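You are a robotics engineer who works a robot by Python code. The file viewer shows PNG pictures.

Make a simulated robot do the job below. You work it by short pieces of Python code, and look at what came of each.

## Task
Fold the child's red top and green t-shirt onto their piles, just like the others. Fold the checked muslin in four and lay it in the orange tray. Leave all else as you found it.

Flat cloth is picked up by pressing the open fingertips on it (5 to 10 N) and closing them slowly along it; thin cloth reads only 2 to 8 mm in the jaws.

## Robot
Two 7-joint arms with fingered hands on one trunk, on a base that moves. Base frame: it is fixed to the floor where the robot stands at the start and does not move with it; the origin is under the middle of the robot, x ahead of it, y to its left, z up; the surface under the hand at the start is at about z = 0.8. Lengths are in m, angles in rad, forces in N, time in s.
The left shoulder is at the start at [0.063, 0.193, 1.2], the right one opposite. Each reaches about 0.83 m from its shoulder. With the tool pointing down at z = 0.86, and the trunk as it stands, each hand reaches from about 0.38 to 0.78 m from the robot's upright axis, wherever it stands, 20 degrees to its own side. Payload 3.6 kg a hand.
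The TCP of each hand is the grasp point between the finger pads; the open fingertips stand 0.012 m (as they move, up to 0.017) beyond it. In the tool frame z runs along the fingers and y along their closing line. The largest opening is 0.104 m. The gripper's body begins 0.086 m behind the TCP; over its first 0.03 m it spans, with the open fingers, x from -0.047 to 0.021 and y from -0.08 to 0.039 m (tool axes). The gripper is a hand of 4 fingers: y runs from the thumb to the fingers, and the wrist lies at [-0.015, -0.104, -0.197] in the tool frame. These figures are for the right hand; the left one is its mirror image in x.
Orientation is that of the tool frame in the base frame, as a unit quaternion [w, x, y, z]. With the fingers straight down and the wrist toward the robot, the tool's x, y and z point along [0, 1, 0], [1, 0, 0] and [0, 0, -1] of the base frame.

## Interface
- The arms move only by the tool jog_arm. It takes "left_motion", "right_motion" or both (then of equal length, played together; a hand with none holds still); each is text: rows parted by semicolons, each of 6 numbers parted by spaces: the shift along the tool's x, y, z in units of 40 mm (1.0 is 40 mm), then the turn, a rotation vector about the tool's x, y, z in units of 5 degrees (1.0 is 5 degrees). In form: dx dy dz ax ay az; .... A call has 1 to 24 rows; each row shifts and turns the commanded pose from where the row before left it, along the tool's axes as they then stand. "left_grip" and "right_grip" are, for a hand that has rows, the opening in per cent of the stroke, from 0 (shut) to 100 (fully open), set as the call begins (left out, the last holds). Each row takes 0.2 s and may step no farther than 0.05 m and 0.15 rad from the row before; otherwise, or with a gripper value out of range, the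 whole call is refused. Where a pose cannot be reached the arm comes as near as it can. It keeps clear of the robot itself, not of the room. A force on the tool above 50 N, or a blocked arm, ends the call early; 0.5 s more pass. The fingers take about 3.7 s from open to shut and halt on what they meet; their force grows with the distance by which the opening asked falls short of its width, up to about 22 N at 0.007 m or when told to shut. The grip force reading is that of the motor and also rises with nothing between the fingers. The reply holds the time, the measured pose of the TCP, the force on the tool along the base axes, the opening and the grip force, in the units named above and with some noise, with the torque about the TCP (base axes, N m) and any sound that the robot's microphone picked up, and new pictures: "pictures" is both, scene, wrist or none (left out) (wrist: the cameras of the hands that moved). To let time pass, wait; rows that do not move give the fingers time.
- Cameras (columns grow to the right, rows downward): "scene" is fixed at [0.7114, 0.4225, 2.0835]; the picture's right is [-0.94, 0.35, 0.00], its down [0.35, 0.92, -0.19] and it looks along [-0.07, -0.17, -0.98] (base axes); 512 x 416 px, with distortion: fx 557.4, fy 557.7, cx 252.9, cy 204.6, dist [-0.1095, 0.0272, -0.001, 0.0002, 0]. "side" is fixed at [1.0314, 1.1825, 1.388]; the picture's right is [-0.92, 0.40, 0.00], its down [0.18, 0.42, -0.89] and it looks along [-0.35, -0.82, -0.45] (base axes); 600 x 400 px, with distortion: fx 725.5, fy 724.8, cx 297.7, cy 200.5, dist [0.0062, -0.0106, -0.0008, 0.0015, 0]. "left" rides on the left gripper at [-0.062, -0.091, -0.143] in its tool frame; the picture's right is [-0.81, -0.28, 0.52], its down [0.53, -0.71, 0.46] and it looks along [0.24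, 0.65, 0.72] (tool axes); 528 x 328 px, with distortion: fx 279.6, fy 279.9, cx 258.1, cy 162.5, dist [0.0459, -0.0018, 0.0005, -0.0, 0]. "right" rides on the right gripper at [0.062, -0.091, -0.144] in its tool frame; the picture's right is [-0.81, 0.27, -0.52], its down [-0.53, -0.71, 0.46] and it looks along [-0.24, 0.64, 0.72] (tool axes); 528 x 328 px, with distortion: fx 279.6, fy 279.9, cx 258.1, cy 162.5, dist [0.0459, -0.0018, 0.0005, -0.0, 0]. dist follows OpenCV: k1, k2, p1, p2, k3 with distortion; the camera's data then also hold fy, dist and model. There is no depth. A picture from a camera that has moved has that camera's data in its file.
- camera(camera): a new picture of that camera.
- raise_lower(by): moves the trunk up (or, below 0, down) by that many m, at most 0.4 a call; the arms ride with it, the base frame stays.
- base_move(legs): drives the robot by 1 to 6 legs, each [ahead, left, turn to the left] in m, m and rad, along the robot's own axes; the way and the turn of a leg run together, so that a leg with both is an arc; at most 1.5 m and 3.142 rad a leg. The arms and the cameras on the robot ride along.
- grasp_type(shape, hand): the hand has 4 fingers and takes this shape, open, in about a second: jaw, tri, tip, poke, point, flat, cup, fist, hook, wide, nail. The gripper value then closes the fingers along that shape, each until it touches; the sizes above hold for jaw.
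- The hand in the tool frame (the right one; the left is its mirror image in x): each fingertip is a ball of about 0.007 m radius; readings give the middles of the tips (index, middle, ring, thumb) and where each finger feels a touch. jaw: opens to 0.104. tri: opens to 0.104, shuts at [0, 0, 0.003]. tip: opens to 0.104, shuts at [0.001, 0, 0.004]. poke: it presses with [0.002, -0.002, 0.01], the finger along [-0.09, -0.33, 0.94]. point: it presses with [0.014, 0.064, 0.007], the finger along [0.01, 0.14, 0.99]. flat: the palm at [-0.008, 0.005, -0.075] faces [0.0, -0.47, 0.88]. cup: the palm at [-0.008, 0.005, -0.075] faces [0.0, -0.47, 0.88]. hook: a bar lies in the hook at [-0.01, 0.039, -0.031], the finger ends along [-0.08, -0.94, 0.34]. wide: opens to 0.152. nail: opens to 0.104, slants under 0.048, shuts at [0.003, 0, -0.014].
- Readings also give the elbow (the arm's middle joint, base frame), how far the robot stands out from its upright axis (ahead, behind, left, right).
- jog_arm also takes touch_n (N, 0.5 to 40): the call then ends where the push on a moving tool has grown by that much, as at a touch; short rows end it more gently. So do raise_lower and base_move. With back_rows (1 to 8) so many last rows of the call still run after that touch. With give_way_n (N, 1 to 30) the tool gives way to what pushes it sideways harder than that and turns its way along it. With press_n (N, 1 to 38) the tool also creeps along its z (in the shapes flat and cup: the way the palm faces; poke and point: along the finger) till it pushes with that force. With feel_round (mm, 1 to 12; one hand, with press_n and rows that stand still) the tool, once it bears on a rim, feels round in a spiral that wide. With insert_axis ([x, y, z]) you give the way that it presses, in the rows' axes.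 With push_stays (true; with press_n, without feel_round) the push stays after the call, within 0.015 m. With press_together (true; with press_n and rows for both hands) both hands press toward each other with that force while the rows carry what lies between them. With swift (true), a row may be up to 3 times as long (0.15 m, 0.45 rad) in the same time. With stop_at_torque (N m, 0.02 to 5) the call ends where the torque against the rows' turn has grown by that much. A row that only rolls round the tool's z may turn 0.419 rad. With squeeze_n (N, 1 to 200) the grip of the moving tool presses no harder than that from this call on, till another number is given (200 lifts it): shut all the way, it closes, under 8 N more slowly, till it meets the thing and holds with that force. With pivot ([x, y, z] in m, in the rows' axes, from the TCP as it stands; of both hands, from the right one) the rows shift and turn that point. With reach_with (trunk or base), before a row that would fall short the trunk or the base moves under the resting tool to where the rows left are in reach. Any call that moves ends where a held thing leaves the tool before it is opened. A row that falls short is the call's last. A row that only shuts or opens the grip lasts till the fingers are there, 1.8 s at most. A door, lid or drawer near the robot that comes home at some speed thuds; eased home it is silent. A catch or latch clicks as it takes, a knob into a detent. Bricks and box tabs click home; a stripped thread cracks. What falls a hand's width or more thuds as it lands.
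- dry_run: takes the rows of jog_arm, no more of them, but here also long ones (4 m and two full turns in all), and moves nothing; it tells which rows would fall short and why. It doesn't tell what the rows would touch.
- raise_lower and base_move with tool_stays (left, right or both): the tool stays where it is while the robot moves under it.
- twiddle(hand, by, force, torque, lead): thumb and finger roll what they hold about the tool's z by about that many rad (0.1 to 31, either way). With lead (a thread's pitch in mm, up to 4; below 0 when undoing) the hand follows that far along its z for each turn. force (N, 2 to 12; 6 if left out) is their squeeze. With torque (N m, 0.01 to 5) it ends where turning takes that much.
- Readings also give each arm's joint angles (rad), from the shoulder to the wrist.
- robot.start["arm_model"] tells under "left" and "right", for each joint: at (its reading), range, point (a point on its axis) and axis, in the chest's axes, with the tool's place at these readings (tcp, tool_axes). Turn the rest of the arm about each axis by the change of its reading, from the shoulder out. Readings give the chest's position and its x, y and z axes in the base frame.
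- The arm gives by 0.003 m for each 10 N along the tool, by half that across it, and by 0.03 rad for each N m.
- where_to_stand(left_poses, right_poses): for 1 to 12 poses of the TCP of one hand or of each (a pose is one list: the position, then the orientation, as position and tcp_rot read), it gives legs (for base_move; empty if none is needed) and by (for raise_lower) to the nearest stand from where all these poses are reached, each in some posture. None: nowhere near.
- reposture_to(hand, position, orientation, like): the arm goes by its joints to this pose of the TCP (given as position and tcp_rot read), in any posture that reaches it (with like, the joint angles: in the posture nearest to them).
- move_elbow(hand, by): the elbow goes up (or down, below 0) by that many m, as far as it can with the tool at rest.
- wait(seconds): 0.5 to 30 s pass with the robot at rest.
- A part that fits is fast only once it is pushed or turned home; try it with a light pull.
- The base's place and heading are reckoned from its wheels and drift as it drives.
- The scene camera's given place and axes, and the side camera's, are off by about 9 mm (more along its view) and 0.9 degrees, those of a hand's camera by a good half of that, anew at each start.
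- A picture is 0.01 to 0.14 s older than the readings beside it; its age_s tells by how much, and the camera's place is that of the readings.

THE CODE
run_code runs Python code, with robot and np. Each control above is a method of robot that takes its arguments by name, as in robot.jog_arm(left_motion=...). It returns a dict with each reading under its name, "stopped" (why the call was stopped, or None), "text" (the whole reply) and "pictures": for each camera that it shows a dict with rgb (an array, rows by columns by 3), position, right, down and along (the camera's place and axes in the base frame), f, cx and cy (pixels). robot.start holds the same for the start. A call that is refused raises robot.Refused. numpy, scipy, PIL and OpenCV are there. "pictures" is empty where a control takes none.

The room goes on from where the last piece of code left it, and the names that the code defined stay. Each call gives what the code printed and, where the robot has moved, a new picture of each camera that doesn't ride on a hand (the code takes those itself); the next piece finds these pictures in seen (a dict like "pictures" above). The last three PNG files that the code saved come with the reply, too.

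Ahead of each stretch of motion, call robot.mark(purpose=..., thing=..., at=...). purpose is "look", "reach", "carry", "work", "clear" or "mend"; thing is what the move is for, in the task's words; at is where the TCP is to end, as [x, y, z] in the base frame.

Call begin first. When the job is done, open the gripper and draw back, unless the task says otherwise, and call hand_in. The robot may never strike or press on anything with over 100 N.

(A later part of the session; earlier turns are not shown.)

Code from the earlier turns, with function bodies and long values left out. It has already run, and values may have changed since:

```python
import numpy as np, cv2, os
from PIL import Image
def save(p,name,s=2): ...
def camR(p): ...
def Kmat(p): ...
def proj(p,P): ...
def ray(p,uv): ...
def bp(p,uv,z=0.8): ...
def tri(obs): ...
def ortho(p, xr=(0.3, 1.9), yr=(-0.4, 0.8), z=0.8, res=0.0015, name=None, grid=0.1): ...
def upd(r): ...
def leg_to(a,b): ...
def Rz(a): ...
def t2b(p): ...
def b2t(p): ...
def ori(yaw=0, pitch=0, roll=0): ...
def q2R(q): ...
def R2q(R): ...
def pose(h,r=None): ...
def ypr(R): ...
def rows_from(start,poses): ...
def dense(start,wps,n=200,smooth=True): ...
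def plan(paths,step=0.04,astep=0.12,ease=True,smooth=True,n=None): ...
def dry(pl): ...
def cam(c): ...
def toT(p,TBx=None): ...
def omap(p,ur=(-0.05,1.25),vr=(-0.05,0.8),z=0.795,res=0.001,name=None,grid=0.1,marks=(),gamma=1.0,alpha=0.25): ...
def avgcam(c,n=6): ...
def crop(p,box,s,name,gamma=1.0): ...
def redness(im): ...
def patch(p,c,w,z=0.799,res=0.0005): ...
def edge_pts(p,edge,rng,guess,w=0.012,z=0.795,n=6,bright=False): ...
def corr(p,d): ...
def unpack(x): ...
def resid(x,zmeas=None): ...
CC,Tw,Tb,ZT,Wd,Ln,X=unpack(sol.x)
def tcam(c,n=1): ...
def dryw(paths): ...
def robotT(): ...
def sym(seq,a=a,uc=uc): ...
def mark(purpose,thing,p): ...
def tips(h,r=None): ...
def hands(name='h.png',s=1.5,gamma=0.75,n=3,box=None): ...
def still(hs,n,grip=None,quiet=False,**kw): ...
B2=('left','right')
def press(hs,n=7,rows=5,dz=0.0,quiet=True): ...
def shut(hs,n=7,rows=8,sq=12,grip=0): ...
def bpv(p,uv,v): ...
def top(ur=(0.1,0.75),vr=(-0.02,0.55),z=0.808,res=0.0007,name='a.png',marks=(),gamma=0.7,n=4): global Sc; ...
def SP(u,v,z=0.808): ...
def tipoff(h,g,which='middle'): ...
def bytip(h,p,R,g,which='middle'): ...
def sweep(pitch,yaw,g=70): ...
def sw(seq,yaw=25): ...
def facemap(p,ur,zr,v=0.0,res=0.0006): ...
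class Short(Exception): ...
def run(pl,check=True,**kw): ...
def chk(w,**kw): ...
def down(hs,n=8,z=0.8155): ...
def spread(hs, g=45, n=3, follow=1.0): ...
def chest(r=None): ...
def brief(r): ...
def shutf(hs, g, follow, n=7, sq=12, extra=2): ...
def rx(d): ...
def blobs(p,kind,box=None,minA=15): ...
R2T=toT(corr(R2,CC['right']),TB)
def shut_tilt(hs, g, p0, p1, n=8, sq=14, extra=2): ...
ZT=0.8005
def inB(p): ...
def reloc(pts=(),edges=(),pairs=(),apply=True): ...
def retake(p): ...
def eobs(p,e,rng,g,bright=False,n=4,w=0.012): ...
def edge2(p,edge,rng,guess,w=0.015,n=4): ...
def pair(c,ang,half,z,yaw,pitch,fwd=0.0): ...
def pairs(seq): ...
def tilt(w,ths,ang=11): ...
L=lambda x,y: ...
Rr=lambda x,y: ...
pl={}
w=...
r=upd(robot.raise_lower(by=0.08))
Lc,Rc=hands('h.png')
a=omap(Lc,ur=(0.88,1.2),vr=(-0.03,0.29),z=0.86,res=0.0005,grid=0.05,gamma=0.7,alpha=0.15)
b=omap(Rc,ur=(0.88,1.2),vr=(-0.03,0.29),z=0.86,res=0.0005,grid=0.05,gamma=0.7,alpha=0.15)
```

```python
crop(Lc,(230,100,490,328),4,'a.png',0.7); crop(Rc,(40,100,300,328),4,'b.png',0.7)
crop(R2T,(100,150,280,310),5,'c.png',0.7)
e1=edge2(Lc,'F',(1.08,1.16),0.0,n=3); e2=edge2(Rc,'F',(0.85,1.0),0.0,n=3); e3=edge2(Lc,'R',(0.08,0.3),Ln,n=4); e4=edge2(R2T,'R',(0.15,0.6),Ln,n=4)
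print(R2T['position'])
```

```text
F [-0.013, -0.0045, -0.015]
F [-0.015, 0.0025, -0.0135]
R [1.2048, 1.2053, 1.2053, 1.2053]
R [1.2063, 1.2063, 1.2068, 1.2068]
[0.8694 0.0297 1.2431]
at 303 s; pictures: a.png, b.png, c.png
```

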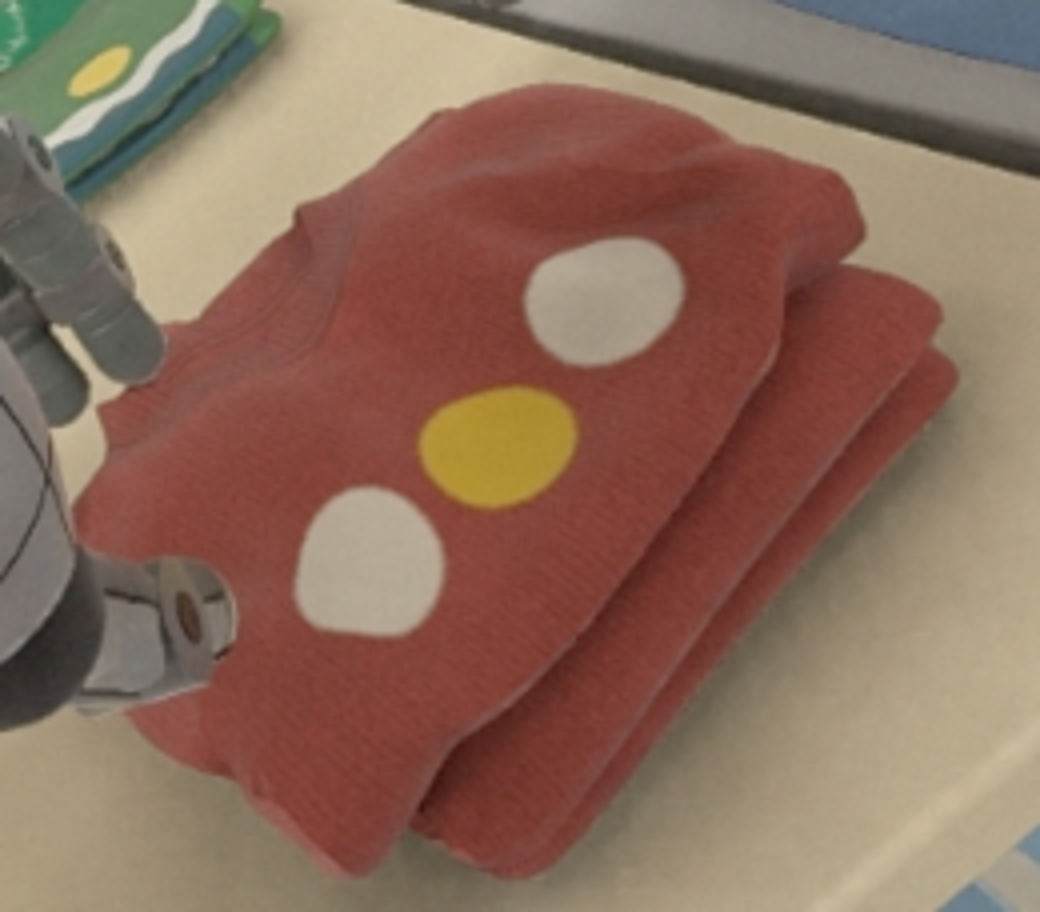

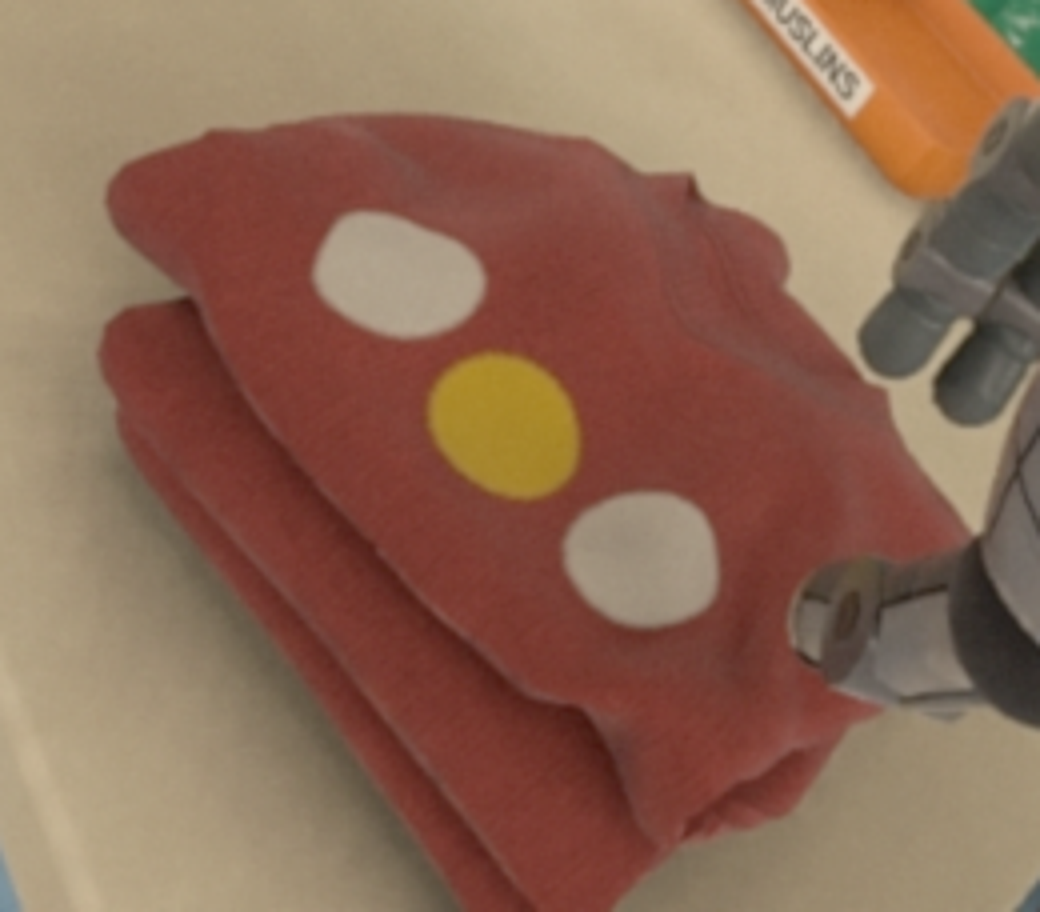

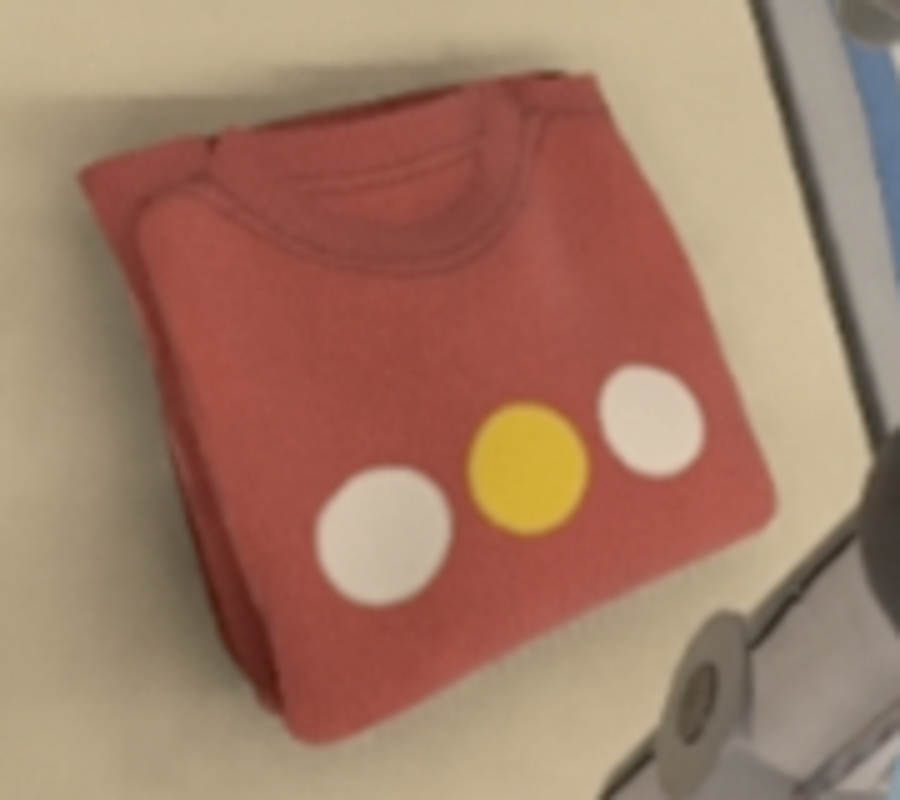

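```python
L=lambda x,y:(Lc,np.array([230+x/4,100+y/4])); Rr=lambda x,y:(Rc,np.array([40+x/4,100+y/4])); O=lambda x,y:(R2T,np.array([100+x/5,150+y/5]))
print('yellow',tri([L(498,447),Rr(504,426)])); print('wl',tri([L(370,562),Rr(398,274)])); print('wr',tri([L(604,302),Rr(641,560)]))
print('pile near-left top',tri([L(505,872),Rr(103,345)]))
print('collar R',tri([L(297,208),Rr(885,388)]),'collar L',tri([L(100,405),Rr(692,175)]))
print('ear L',tri([L(355,875),Rr(108,200)]),'ear R',tri([L(862,235),Rr(675,845)]))
for z in (0.835,0.845):
    print(z,'now',[np.round(bp(*L(*q),z)[:2],3).tolist() for q in [(505,872),(680,660),(940,325)]],[np.round(bp(*Rr(*q),z)[:2],3).tolist() for q in [(103,360),(330,680),(530,905)]])
    print(z,'old',[np.round(bp(*O(*q),z)[:2],3).tolist() for q in [(305,745),(540,630),(775,515),(598,75),(78,175)]])
a=omap(Lc,ur=(0.85,1.25),vr=(-0.06,0.06),z=ZT,res=0.0005,grid=0.05,gamma=0.9,alpha=0.15)
b=omap(Rc,ur=(0.85,1.25),vr=(-0.06,0.06),z=ZT,res=0.0005,grid=0.05,gamma=0.9,alpha=0.15)
c=omap(R2T,ur=(0.85,1.25),vr=(-0.06,0.06),z=ZT,res=0.0005,grid=0.05,gamma=0.9,alpha=0.15)
Image.fromarray(np.concatenate([a,b,c],0)).save('c.png')
```

```text
yellow (array([1.0465, 0.0779, 0.8633]), [np.float64(0.0017303558866135693), np.float64(0.001730355886613426)])
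wl (array([1.0062, 0.0675, 0.8729]), [np.float64(0.001409479965331133), np.float64(0.0014094799653311273)])
wr (array([1.0898, 0.0881, 0.8662]), [np.float64(0.0018064450876452637), np.float64(0.0018064450876453398)])
pile near-left top (array([0.9861, 0.0238, 0.833 ]), [np.float64(0.002450966991987691), np.float64(0.002450966991987659)])
collar R (array([1.0668, 0.218 , 0.8615]), [np.float64(0.0017424562431293399), np.float64(0.0017424562431292464)]) collar L (array([0.9722, 0.1967, 0.8666]), [np.float64(0.0013698019727927096), np.float64(0.0013698019727926504)])
ear L (array([0.9641, 0.0272, 0.8562]), [np.float64(0.0015230228338899536), np.float64(0.0015230228338899562)]) ear R (array([1.1419, 0.0706, 0.8493]), [np.float64(0.0027568344199358844), np.float64(0.0027568344199357985)])
0.835 now [[0.987, 0.02], [1.042, 0.029], [1.135, 0.048]] [[0.99, 0.024], [1.076, 0.036], [1.134, 0.051]]
0.835 old [[0.98, 0.045], [1.048, 0.058], [1.135, 0.076], [1.106, 0.238], [0.935, 0.205]]
0.845 now [[0.988, 0.014], [1.04, 0.023], [1.13, 0.041]] [[0.998, 0.019], [1.08, 0.03], [1.134, 0.045]]
0.845 old [[0.977, 0.044], [1.043, 0.057], [1.129, 0.074], [1.1, 0.233], [0.933, 0.2]]
at 303 s; pictures: c.png
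```

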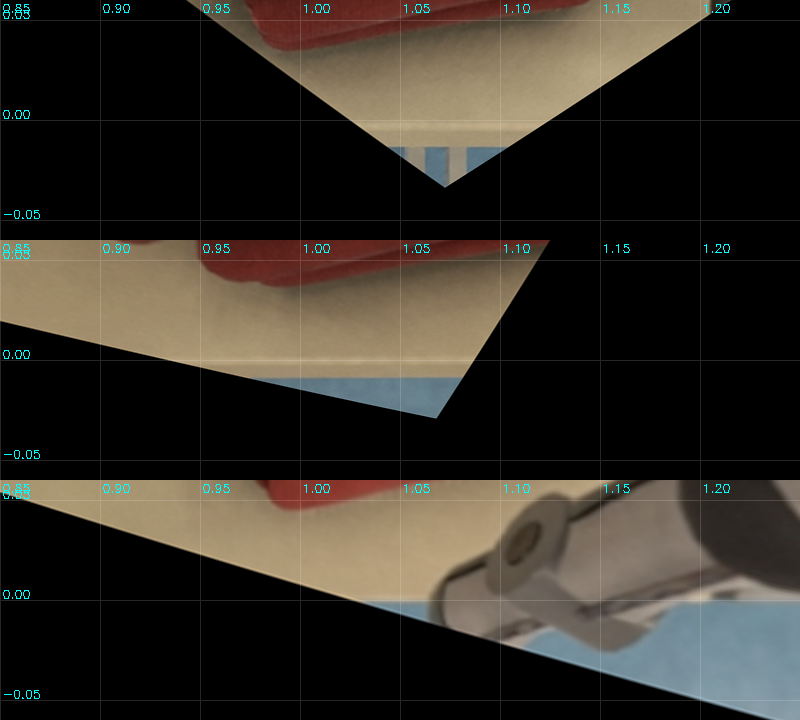

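```python
w={'left':[((0.94,0.10,0.975),ori(-45,10)),((0.875,0.235,0.96),ori(-80,3))],'right':[((1.15,0.14,0.975),ori(60,10)),((1.175,0.275,0.97),ori(88,0))]}
print(chk(w))
mark('look','red top',(0.875,0.235,0.96))
run(plan(w,step=0.035))
Lc,Rc=hands('h.png')
crop(Lc,(260,60,528,328),4,'a.png',0.7); crop(Rc,(0,60,268,328),4,'b.png',0.7)
```

```text
every row is in reach
t=305.6 stopped=None
  left: p=[0.8754 0.2355 0.9626] ypr=[-79.9   3.4   0.2] F=[0.  0.  0.1] open=0.034 grip=0.0
  right: p=[1.1735 0.276  0.9713] ypr=[88.4  0.2 -0.1] F=[0.5 0.4 0.2] open=0.0335 grip=0.0 
  left joints allow a turn about the tool's z of: [0.873, -2.793] | right joints allow a turn about the tool's z of: [3.84, -0.349]
  elbows [ 0.657 -0.032  1.083] [ 1.294 -0.002  1.163] trunk [-0.482, 0.054]
at 306 s; pictures: scene, side, h.png, a.png, b.png
```

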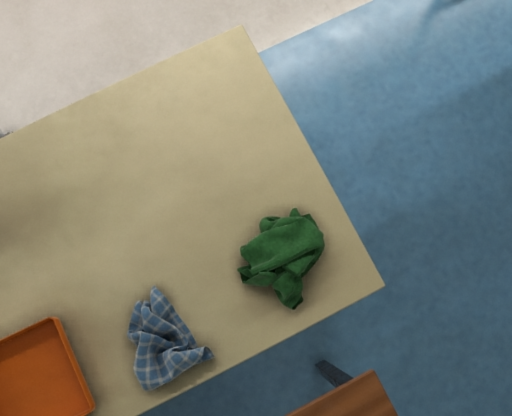

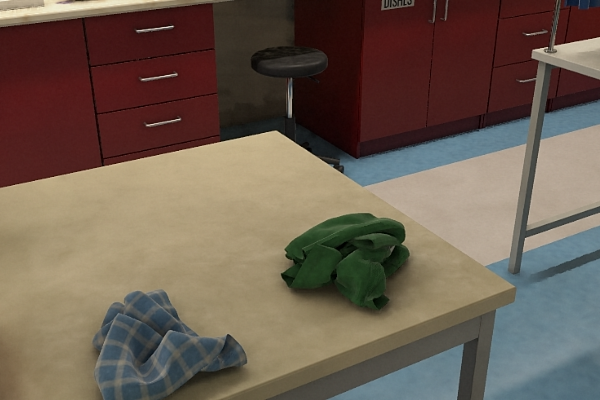

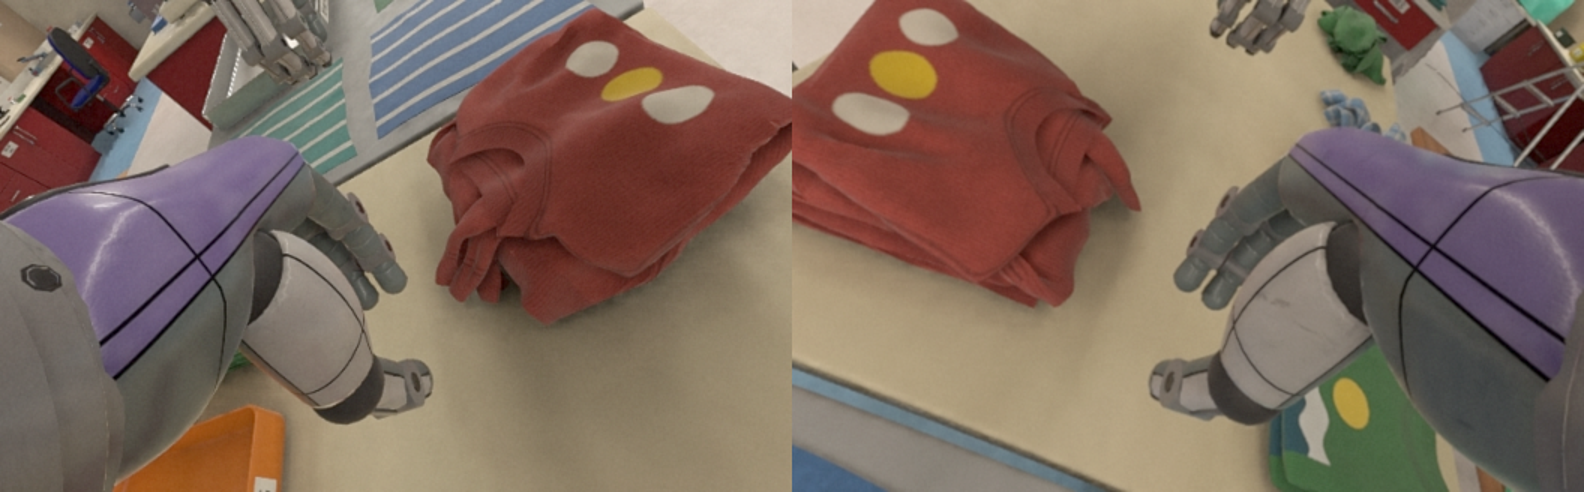

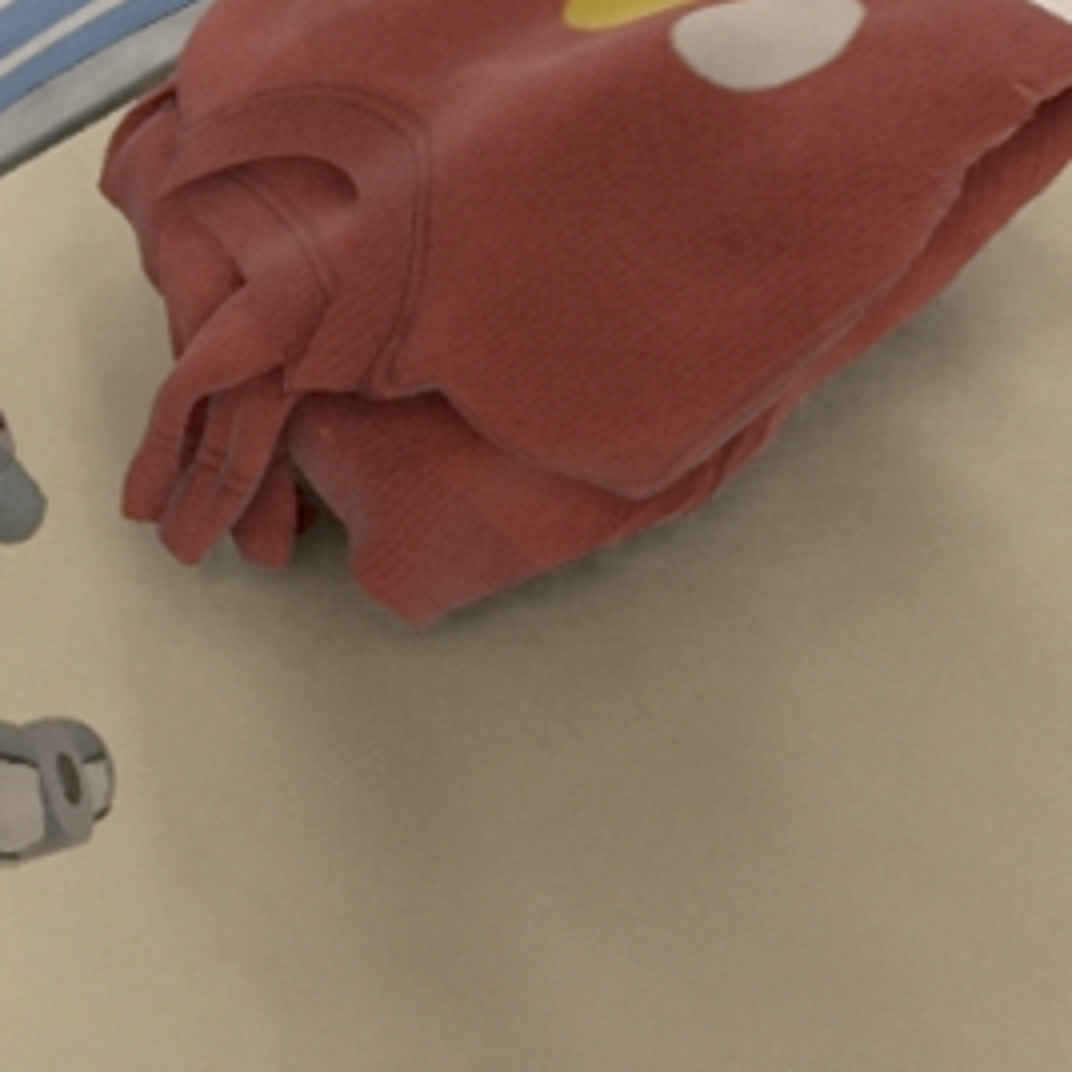

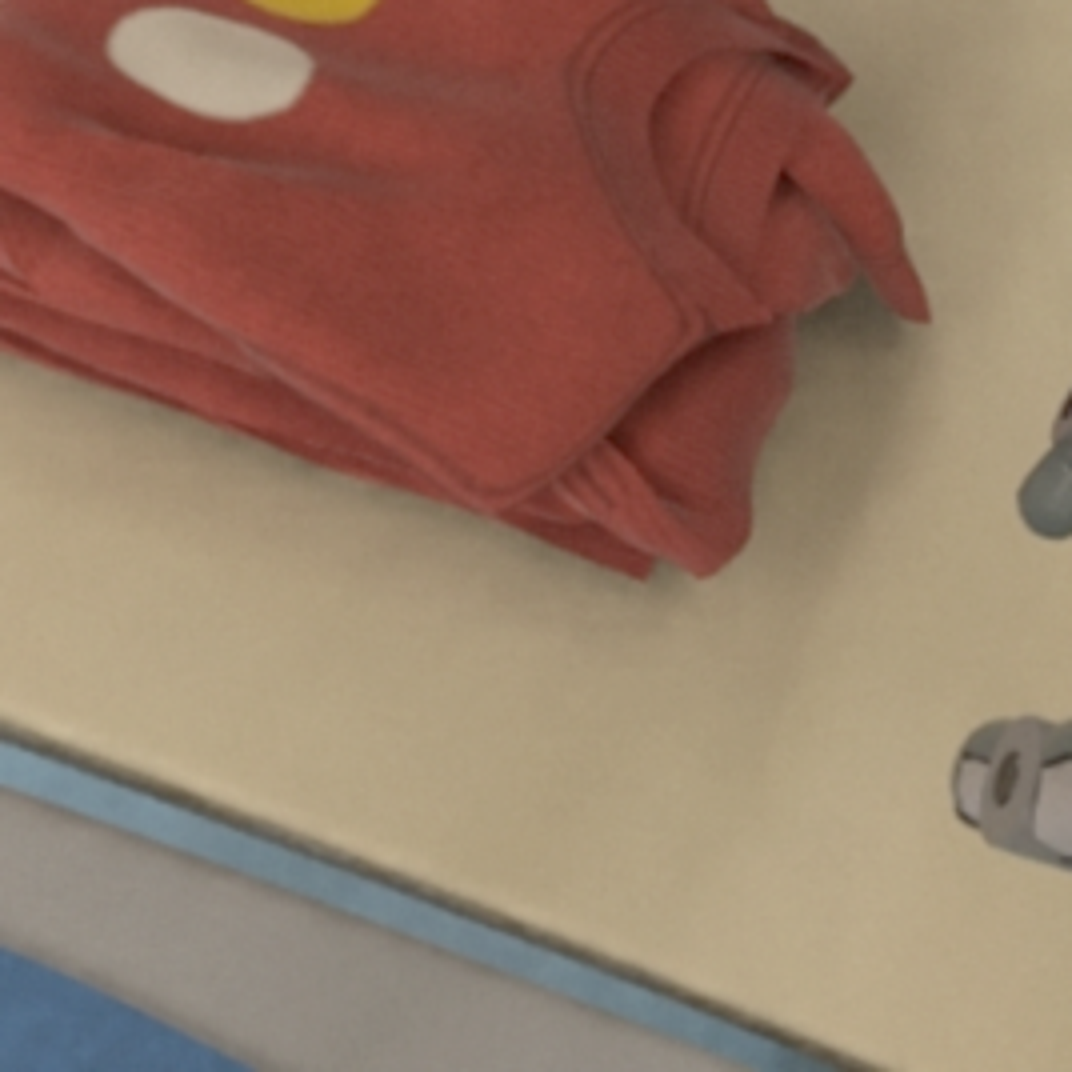

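```python
L=lambda x,y:(Lc,np.array([260+x/4,60+y/4])); Rr=lambda x,y:(Rc,np.array([0+x/4,60+y/4]))
print('stick tip',tri([L(125,515),Rr(930,322)]),tri([L(190,562),Rr(930,322)]))
print('right hem corner',tri([L(100,185),Rr(705,578)]))
print('collar L',tri([L(287,390),Rr(850,80)]),'collar R',tri([L(160,195),Rr(770,318)]))
print('V',tri([L(243,283),Rr(782,175)]))
for z in (0.805,0.82,0.84): print(z,'left hem corner',bp(*L(420,625),z),bp(*L(280,565),z),bp(*L(715,495),z),'pile far right',bp(*Rr(648,580),z))
print('left shoulder corner',[bp(*L(640,497),z) for z in (0.85,0.87)],'right sh',[bp(*Rr(495,512),z) for z in (0.85,0.87)])
a=omap(Lc,ur=(0.88,1.2),vr=(-0.02,0.3),z=0.84,res=0.0005,grid=0.05,gamma=0.7,alpha=0.15)
b=omap(Rc,ur=(0.88,1.2),vr=(-0.02,0.3),z=0.84,res=0.0005,grid=0.05,gamma=0.7,alpha=0.15)
Image.fromarray(np.concatenate([a,b],1)).save('c.png')
print(Lc['position'],Rc['position'])
```

```text
stick tip (array([0.9903, 0.2687, 0.8132]), [np.float64(0.0005236437461111244), np.float64(0.0005236437461110046)]) (array([0.9763, 0.2645, 0.7954]), [np.float64(0.008251829753292791), np.float64(0.008251829753292746)])
right hem corner (array([1.1266, 0.2417, 0.8298]), [np.float64(0.0029445923533943643), np.float64(0.002944592353394292)])
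collar L (array([0.9693, 0.1992, 0.8678]), [np.float64(0.0025476809115089014), np.float64(0.002547680911508849)]) collar R (array([1.0667, 0.2166, 0.8633]), [np.float64(0.001184818417245754), np.float64(0.0011848184172457566)])
V (array([1.0162, 0.1997, 0.8621]), [np.float64(0.00020818307491693612), np.float64(0.0002081830749169781)])
0.805 left hem corner [0.9255 0.1939 0.805 ] [0.9575 0.2257 0.805 ] [0.9339 0.1164 0.805 ] pile far right [1.1236 0.2277 0.805 ]
0.82 left hem corner [0.9186 0.1921 0.82  ] [0.949  0.2224 0.82  ] [0.9265 0.1185 0.82  ] pile far right [1.1304 0.2268 0.82  ]
0.84 left hem corner [0.9093 0.1898 0.84  ] [0.9376 0.2179 0.84  ] [0.9167 0.1213 0.84  ] pile far right [1.1396 0.2255 0.84  ]
left shoulder corner [array([0.917 , 0.1353, 0.85  ]), array([0.9068, 0.137 , 0.87  ])] right sh [array([1.1462, 0.1875, 0.85  ]), array([1.1552, 0.189 , 0.87  ])]
[0.7858 0.1582 1.1076] [1.2645 0.2078 1.1133]
at 306 s; pictures: c.png
```

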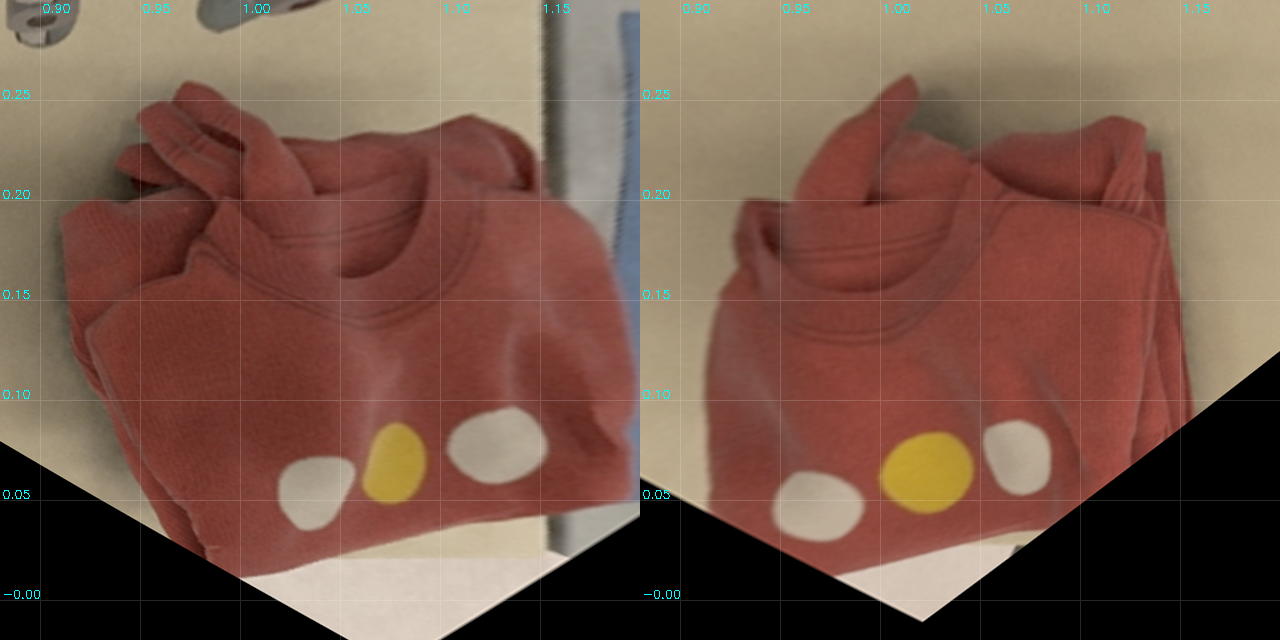

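```python
import linecache
ks=sorted([k for k in linecache.cache if k.startswith('code')],key=lambda k:int(k[4:]))
print(ks[0],ks[-1],len(ks))
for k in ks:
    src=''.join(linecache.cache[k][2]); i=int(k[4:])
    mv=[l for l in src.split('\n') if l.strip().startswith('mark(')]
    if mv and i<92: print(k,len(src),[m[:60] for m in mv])
```

```text
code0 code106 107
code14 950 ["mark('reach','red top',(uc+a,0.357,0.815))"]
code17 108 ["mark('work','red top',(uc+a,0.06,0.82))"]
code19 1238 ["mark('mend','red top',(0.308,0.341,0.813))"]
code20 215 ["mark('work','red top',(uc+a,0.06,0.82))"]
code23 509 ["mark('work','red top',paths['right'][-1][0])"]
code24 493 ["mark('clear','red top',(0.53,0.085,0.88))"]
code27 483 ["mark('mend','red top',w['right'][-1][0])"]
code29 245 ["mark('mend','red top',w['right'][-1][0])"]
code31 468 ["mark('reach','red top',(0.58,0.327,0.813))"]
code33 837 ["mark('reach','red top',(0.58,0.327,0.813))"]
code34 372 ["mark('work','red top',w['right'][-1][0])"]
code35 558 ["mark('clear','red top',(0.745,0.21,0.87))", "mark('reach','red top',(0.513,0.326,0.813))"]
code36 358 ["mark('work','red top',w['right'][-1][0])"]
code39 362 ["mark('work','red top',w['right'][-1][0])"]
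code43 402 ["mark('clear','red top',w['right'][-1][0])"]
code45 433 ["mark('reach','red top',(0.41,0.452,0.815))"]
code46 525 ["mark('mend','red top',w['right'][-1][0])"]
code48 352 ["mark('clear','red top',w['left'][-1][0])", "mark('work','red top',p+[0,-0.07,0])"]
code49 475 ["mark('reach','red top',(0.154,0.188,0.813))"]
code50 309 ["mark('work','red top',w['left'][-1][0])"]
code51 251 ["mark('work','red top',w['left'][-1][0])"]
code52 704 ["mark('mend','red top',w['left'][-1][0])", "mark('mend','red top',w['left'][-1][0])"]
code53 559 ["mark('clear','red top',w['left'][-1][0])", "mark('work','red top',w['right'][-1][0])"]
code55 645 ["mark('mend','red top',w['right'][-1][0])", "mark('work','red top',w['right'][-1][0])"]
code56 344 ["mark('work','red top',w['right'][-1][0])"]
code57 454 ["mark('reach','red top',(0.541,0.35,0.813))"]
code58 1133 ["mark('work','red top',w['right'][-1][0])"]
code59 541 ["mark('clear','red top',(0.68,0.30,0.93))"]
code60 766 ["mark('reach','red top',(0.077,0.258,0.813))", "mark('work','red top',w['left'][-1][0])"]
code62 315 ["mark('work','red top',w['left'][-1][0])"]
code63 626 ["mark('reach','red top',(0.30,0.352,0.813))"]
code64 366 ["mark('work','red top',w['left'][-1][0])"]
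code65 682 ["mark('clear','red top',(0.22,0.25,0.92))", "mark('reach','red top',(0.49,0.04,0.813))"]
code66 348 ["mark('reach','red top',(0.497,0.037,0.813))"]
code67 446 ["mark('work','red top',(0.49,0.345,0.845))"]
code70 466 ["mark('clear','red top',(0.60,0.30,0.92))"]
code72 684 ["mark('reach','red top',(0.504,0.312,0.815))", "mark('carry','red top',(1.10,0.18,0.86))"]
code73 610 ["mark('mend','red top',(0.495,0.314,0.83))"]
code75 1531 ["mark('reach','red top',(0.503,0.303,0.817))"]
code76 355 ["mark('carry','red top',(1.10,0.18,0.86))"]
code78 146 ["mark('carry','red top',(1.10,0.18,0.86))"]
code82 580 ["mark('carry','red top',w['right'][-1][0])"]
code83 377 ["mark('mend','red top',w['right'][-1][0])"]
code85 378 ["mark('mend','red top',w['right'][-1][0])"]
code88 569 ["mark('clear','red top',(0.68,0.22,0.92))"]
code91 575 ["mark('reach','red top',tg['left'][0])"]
at 306 s; pictures: none, as the robot has not moved
```

```python
tl=((0.966,0.174,0.881),ori(-12,3)); tr_=((1.088,0.194,0.881),ori(35,3))
w={'left':[((0.93,0.20,0.95),ori(-42,3)),((0.966,0.174,0.915),ori(-14,3)),tl],'right':[((1.125,0.23,0.955),ori(58,2)),((1.088,0.194,0.915),ori(37,3)),tr_]}
up=pairs([((1.033,0.15),10,0.062,0.95,24,3),((1.04,0.11),8,0.063,1.03,24,8),((1.035,0.14),6,0.065,1.13,22,18),((1.02,0.21),3,0.067,1.24,20,28)])
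print(chk({h:w[h]+up[h] for h in B2}))
mark('mend','red top',tl[0])
run(plan(w,step=0.025),grip={'left':31,'right':31})
Lc,Rc=hands('h.png'); print(tips('left'),tips('right'))
```

```text
every row is in reach
t=308.5 stopped=None
  left: p=[0.9655 0.174  0.8807] ypr=[-12.1   2.9   0.2] F=[ 0.1  0.1 -0.2] open=0.0332 grip=0.1
  right: p=[1.0881 0.1942 0.8815] ypr=[35.   2.8 -0.1] F=[0.4 0.4 0.1] open=0.0329 grip=0.1 
  left joints allow a turn about the tool's z of: [2.618, -1.396] | right joints allow a turn about the tool's z of: [1.571, -3.142]
  elbows [ 0.717 -0.116  0.989] [ 1.359 -0.105  1.091] trunk [-0.482, 0.054]
[[0.9765 0.1954 0.8778]
 [0.9602 0.1996 0.8776]
 [0.9428 0.2031 0.8819]
 [0.9602 0.1509 0.8766]] [[1.0698 0.2105 0.8789]
 [1.0842 0.2198 0.8788]
 [1.0961 0.229  0.8814]
 [1.1022 0.175  0.8775]]
at 308 s; pictures: scene, side, h.png
```

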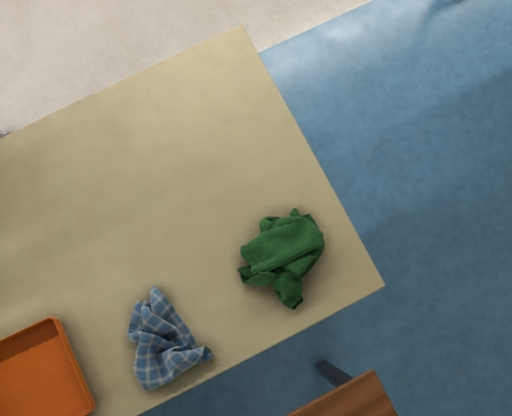

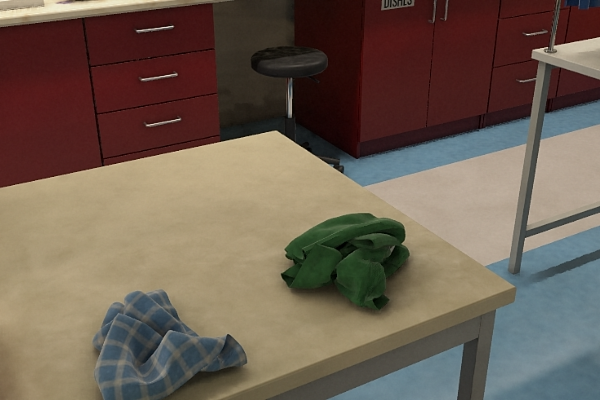

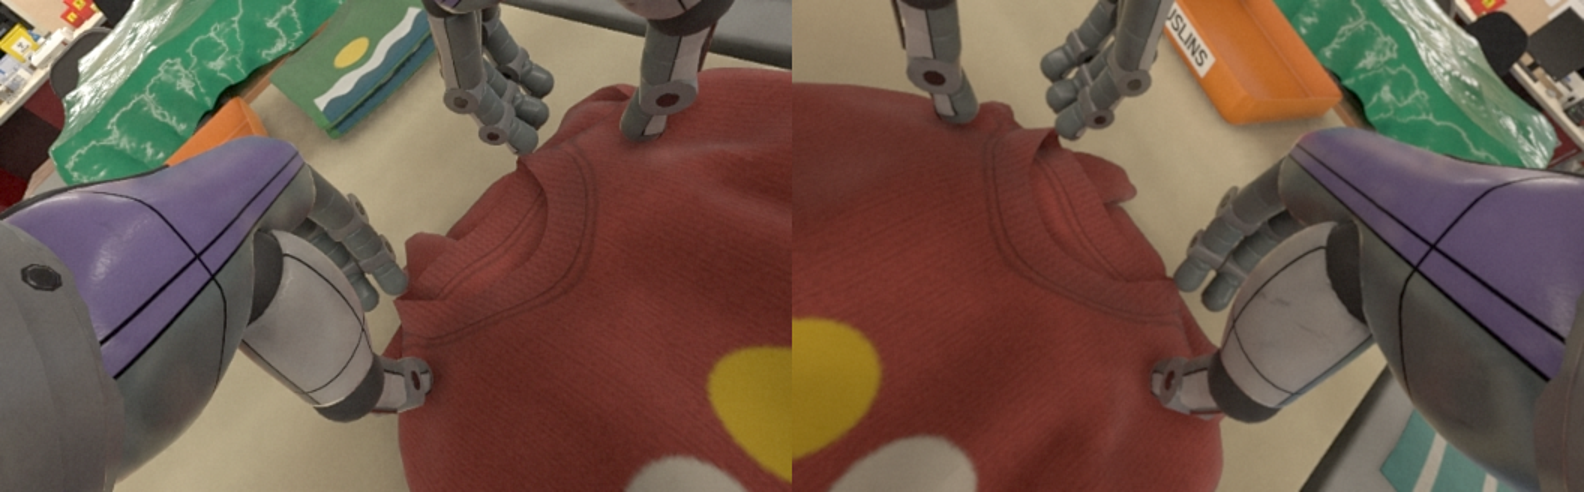

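```python
try: down(B2,3.5,0.867)
except Short as ex: print(ex)
print(tips('left'),tips('right'))
Lc,Rc=hands('h.png')
```

```text
press left p [0.9662 0.1738 0.8657] F [ 0.4 -0.4  5.2] centre of load (tool) [ 0.002 -0.031  0.001] None
press right p [1.0876 0.1946 0.8689] F [0.4 0.1 5.2] centre of load (tool) [ 0.013 -0.038 -0.001] None
[[0.9773 0.1951 0.8628]
 [0.961  0.1993 0.8626]
 [0.9436 0.2029 0.8668]
 [0.9609 0.1506 0.8617]] [[1.0693 0.211  0.8662]
 [1.0837 0.2202 0.8661]
 [1.0956 0.2294 0.8688]
 [1.1017 0.1754 0.865 ]]
at 310 s; pictures: scene, side, h.png
```

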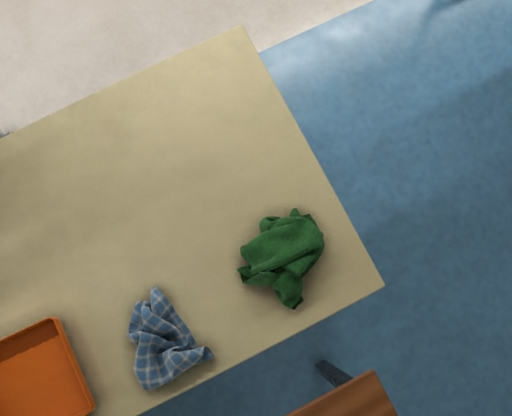

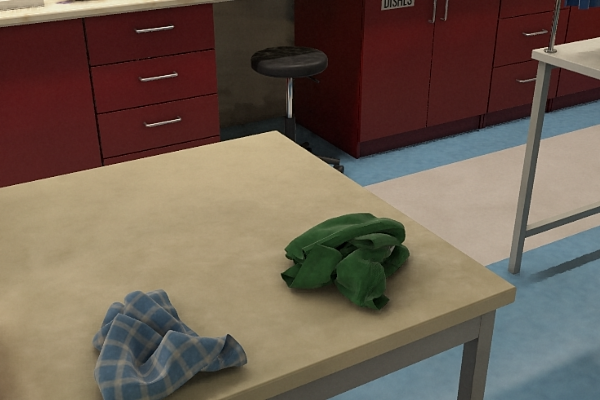

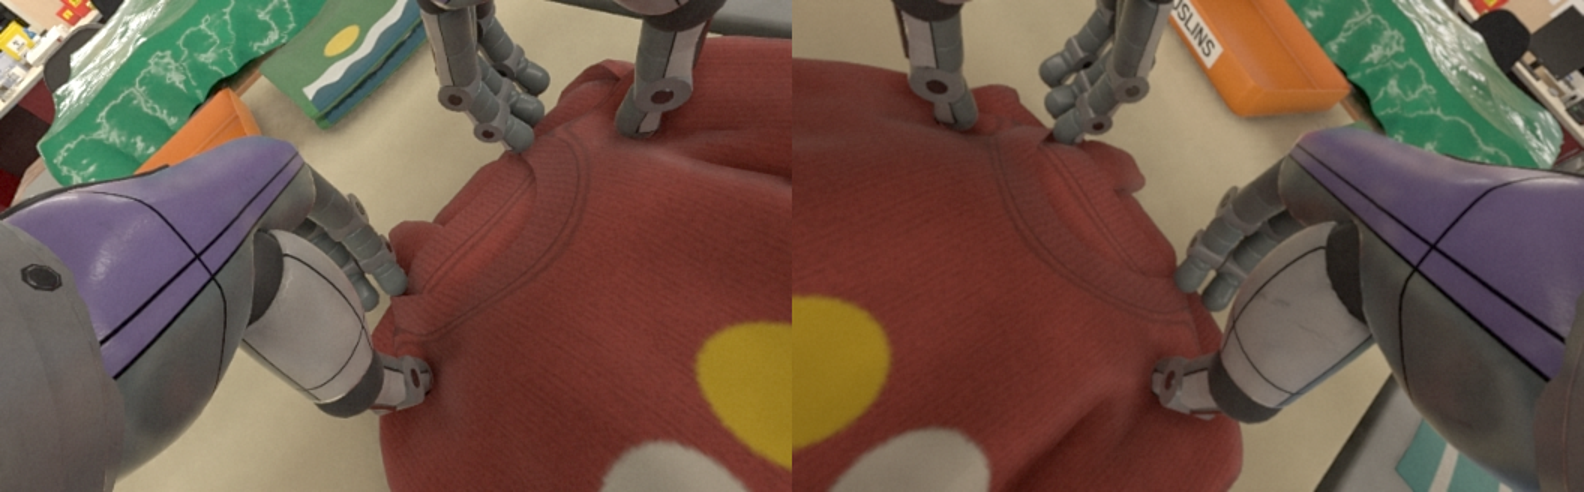

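```python
r=shut(B2,4,rows=7,sq=13)
Lc,Rc=hands('a.png')
if min(r['left_grip_force'],r['right_grip_force'])>8:
    mark('mend','red top',(0.97,0.14,0.95))
    run(plan(pairs([((1.033,0.15),10,0.062,0.95,24,3)]),step=0.02))
    Lc,Rc=hands('h.png')
```

```text
shut left p [0.9658 0.1737 0.8636] open 0.0 grip 13.0 F [0.3, -1.0, 3.7] tips [[-0.0066, -0.0031, 0.0024], [0.0104, -0.002, 0.0018], [0.028, -0.0006, -0.0001], [0.0014, -0.0088, 0.001]] None
shut right p [1.0873 0.1948 0.8664] open 0.0046 grip 13.1 F [0.2, 1.0, 4.3] tips [[0.0061, 0.0104, 0.0046], [-0.0121, 0.0092, 0.0041], [-0.0267, 0.0037, 0.0015], [0.0011, -0.004, 0.0013]] None
t=316.8 stopped=stopped in row 4 (left hand): the held thing left the tool; the commanded pose is now the measured one
  left: p=[0.9695 0.1538 0.9146] ypr=[-12.9   2.9   0.2] F=[ 0.2  0.2 -0.2] open=0.0 grip=3.4
  right: p=[1.0915 0.1738 0.9155] ypr=[34.5  2.9 -0.1] F=[ 0.   0.6 -0.1] open=0.0046 grip=12.7 
  left joints allow a turn about the tool's z of: [3.665, -1.222] | right joints allow a turn about the tool's z of: [1.396, -3.316] | stopped in row 4 (left hand): the held thing left the tool; the commanded pose is now the measured one
  elbows [ 0.719 -0.115  0.989] [ 1.375 -0.115  1.104] trunk [-0.482, 0.054]
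Traceback (most recent call last):
  File "code111", line 5, in <module>
    run(plan(pairs([((1.033,0.15),10,0.062,0.95,24,3)]),step=0.02))
    ~~~^^^^^^^^^^^^^^^^^^^^^^^^^^^^^^^^^^^^^^^^^^^^^^^^^^^^^^^^^^^^
  File "code32", line 20, in run
    raise Short('stopped')
Short: stopped
at 317 s; pictures: scene, side, a.png
```

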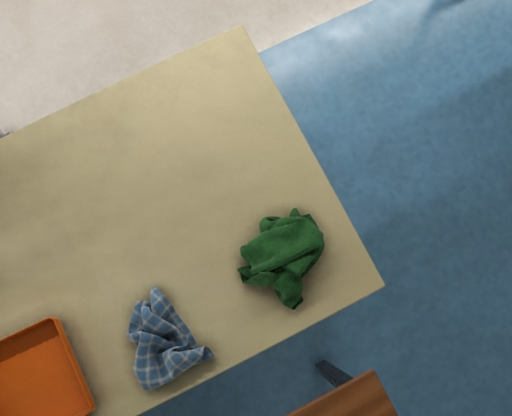

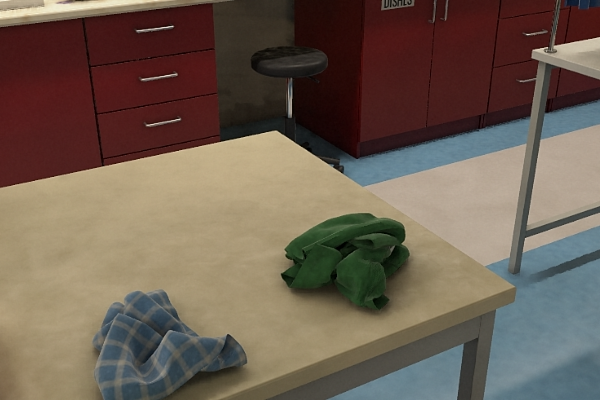

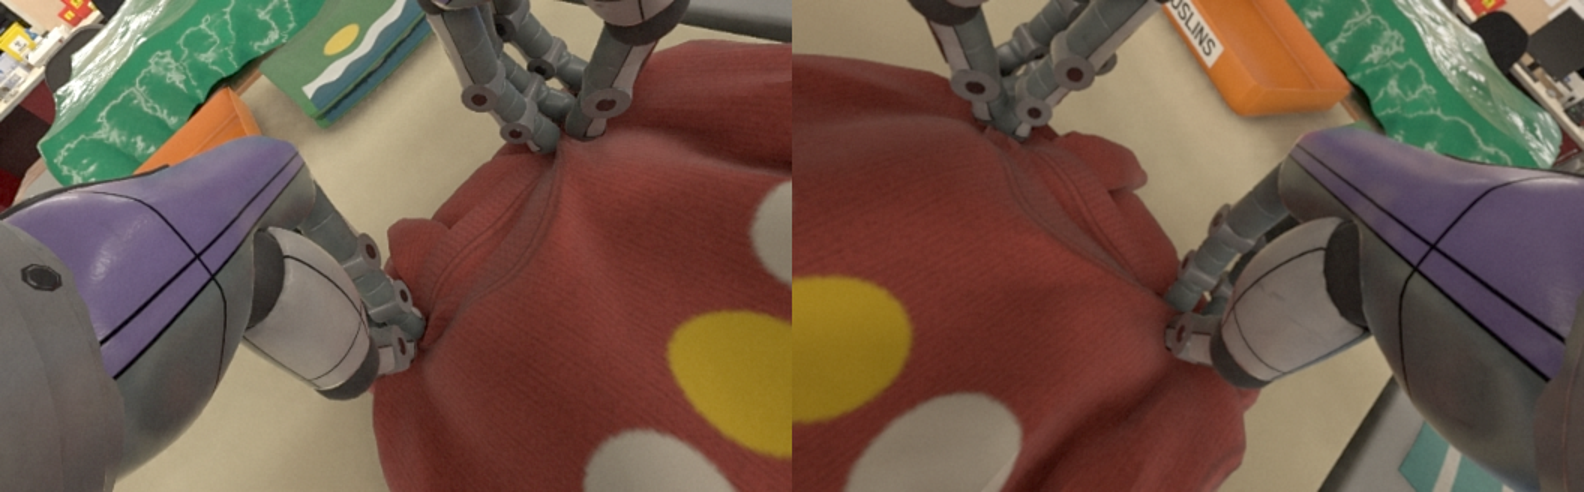

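```python
Lc,Rc=hands('h.png')
crop(Rc,(40,40,320,280),4,'b.png',0.7); crop(Lc,(220,40,500,328),3.6,'a.png',0.7)
print(tips('left'),tips('right'))
```

```text
[[0.9743 0.1509 0.9113]
 [0.9598 0.1563 0.9124]
 [0.9426 0.1629 0.9152]
 [0.9655 0.1455 0.912 ]] [[1.0805 0.1791 0.9114]
 [1.0961 0.1884 0.9119]
 [1.1114 0.192  0.9143]
 [1.0928 0.1699 0.914 ]]
at 319 s; pictures: h.png, b.png, a.png
```

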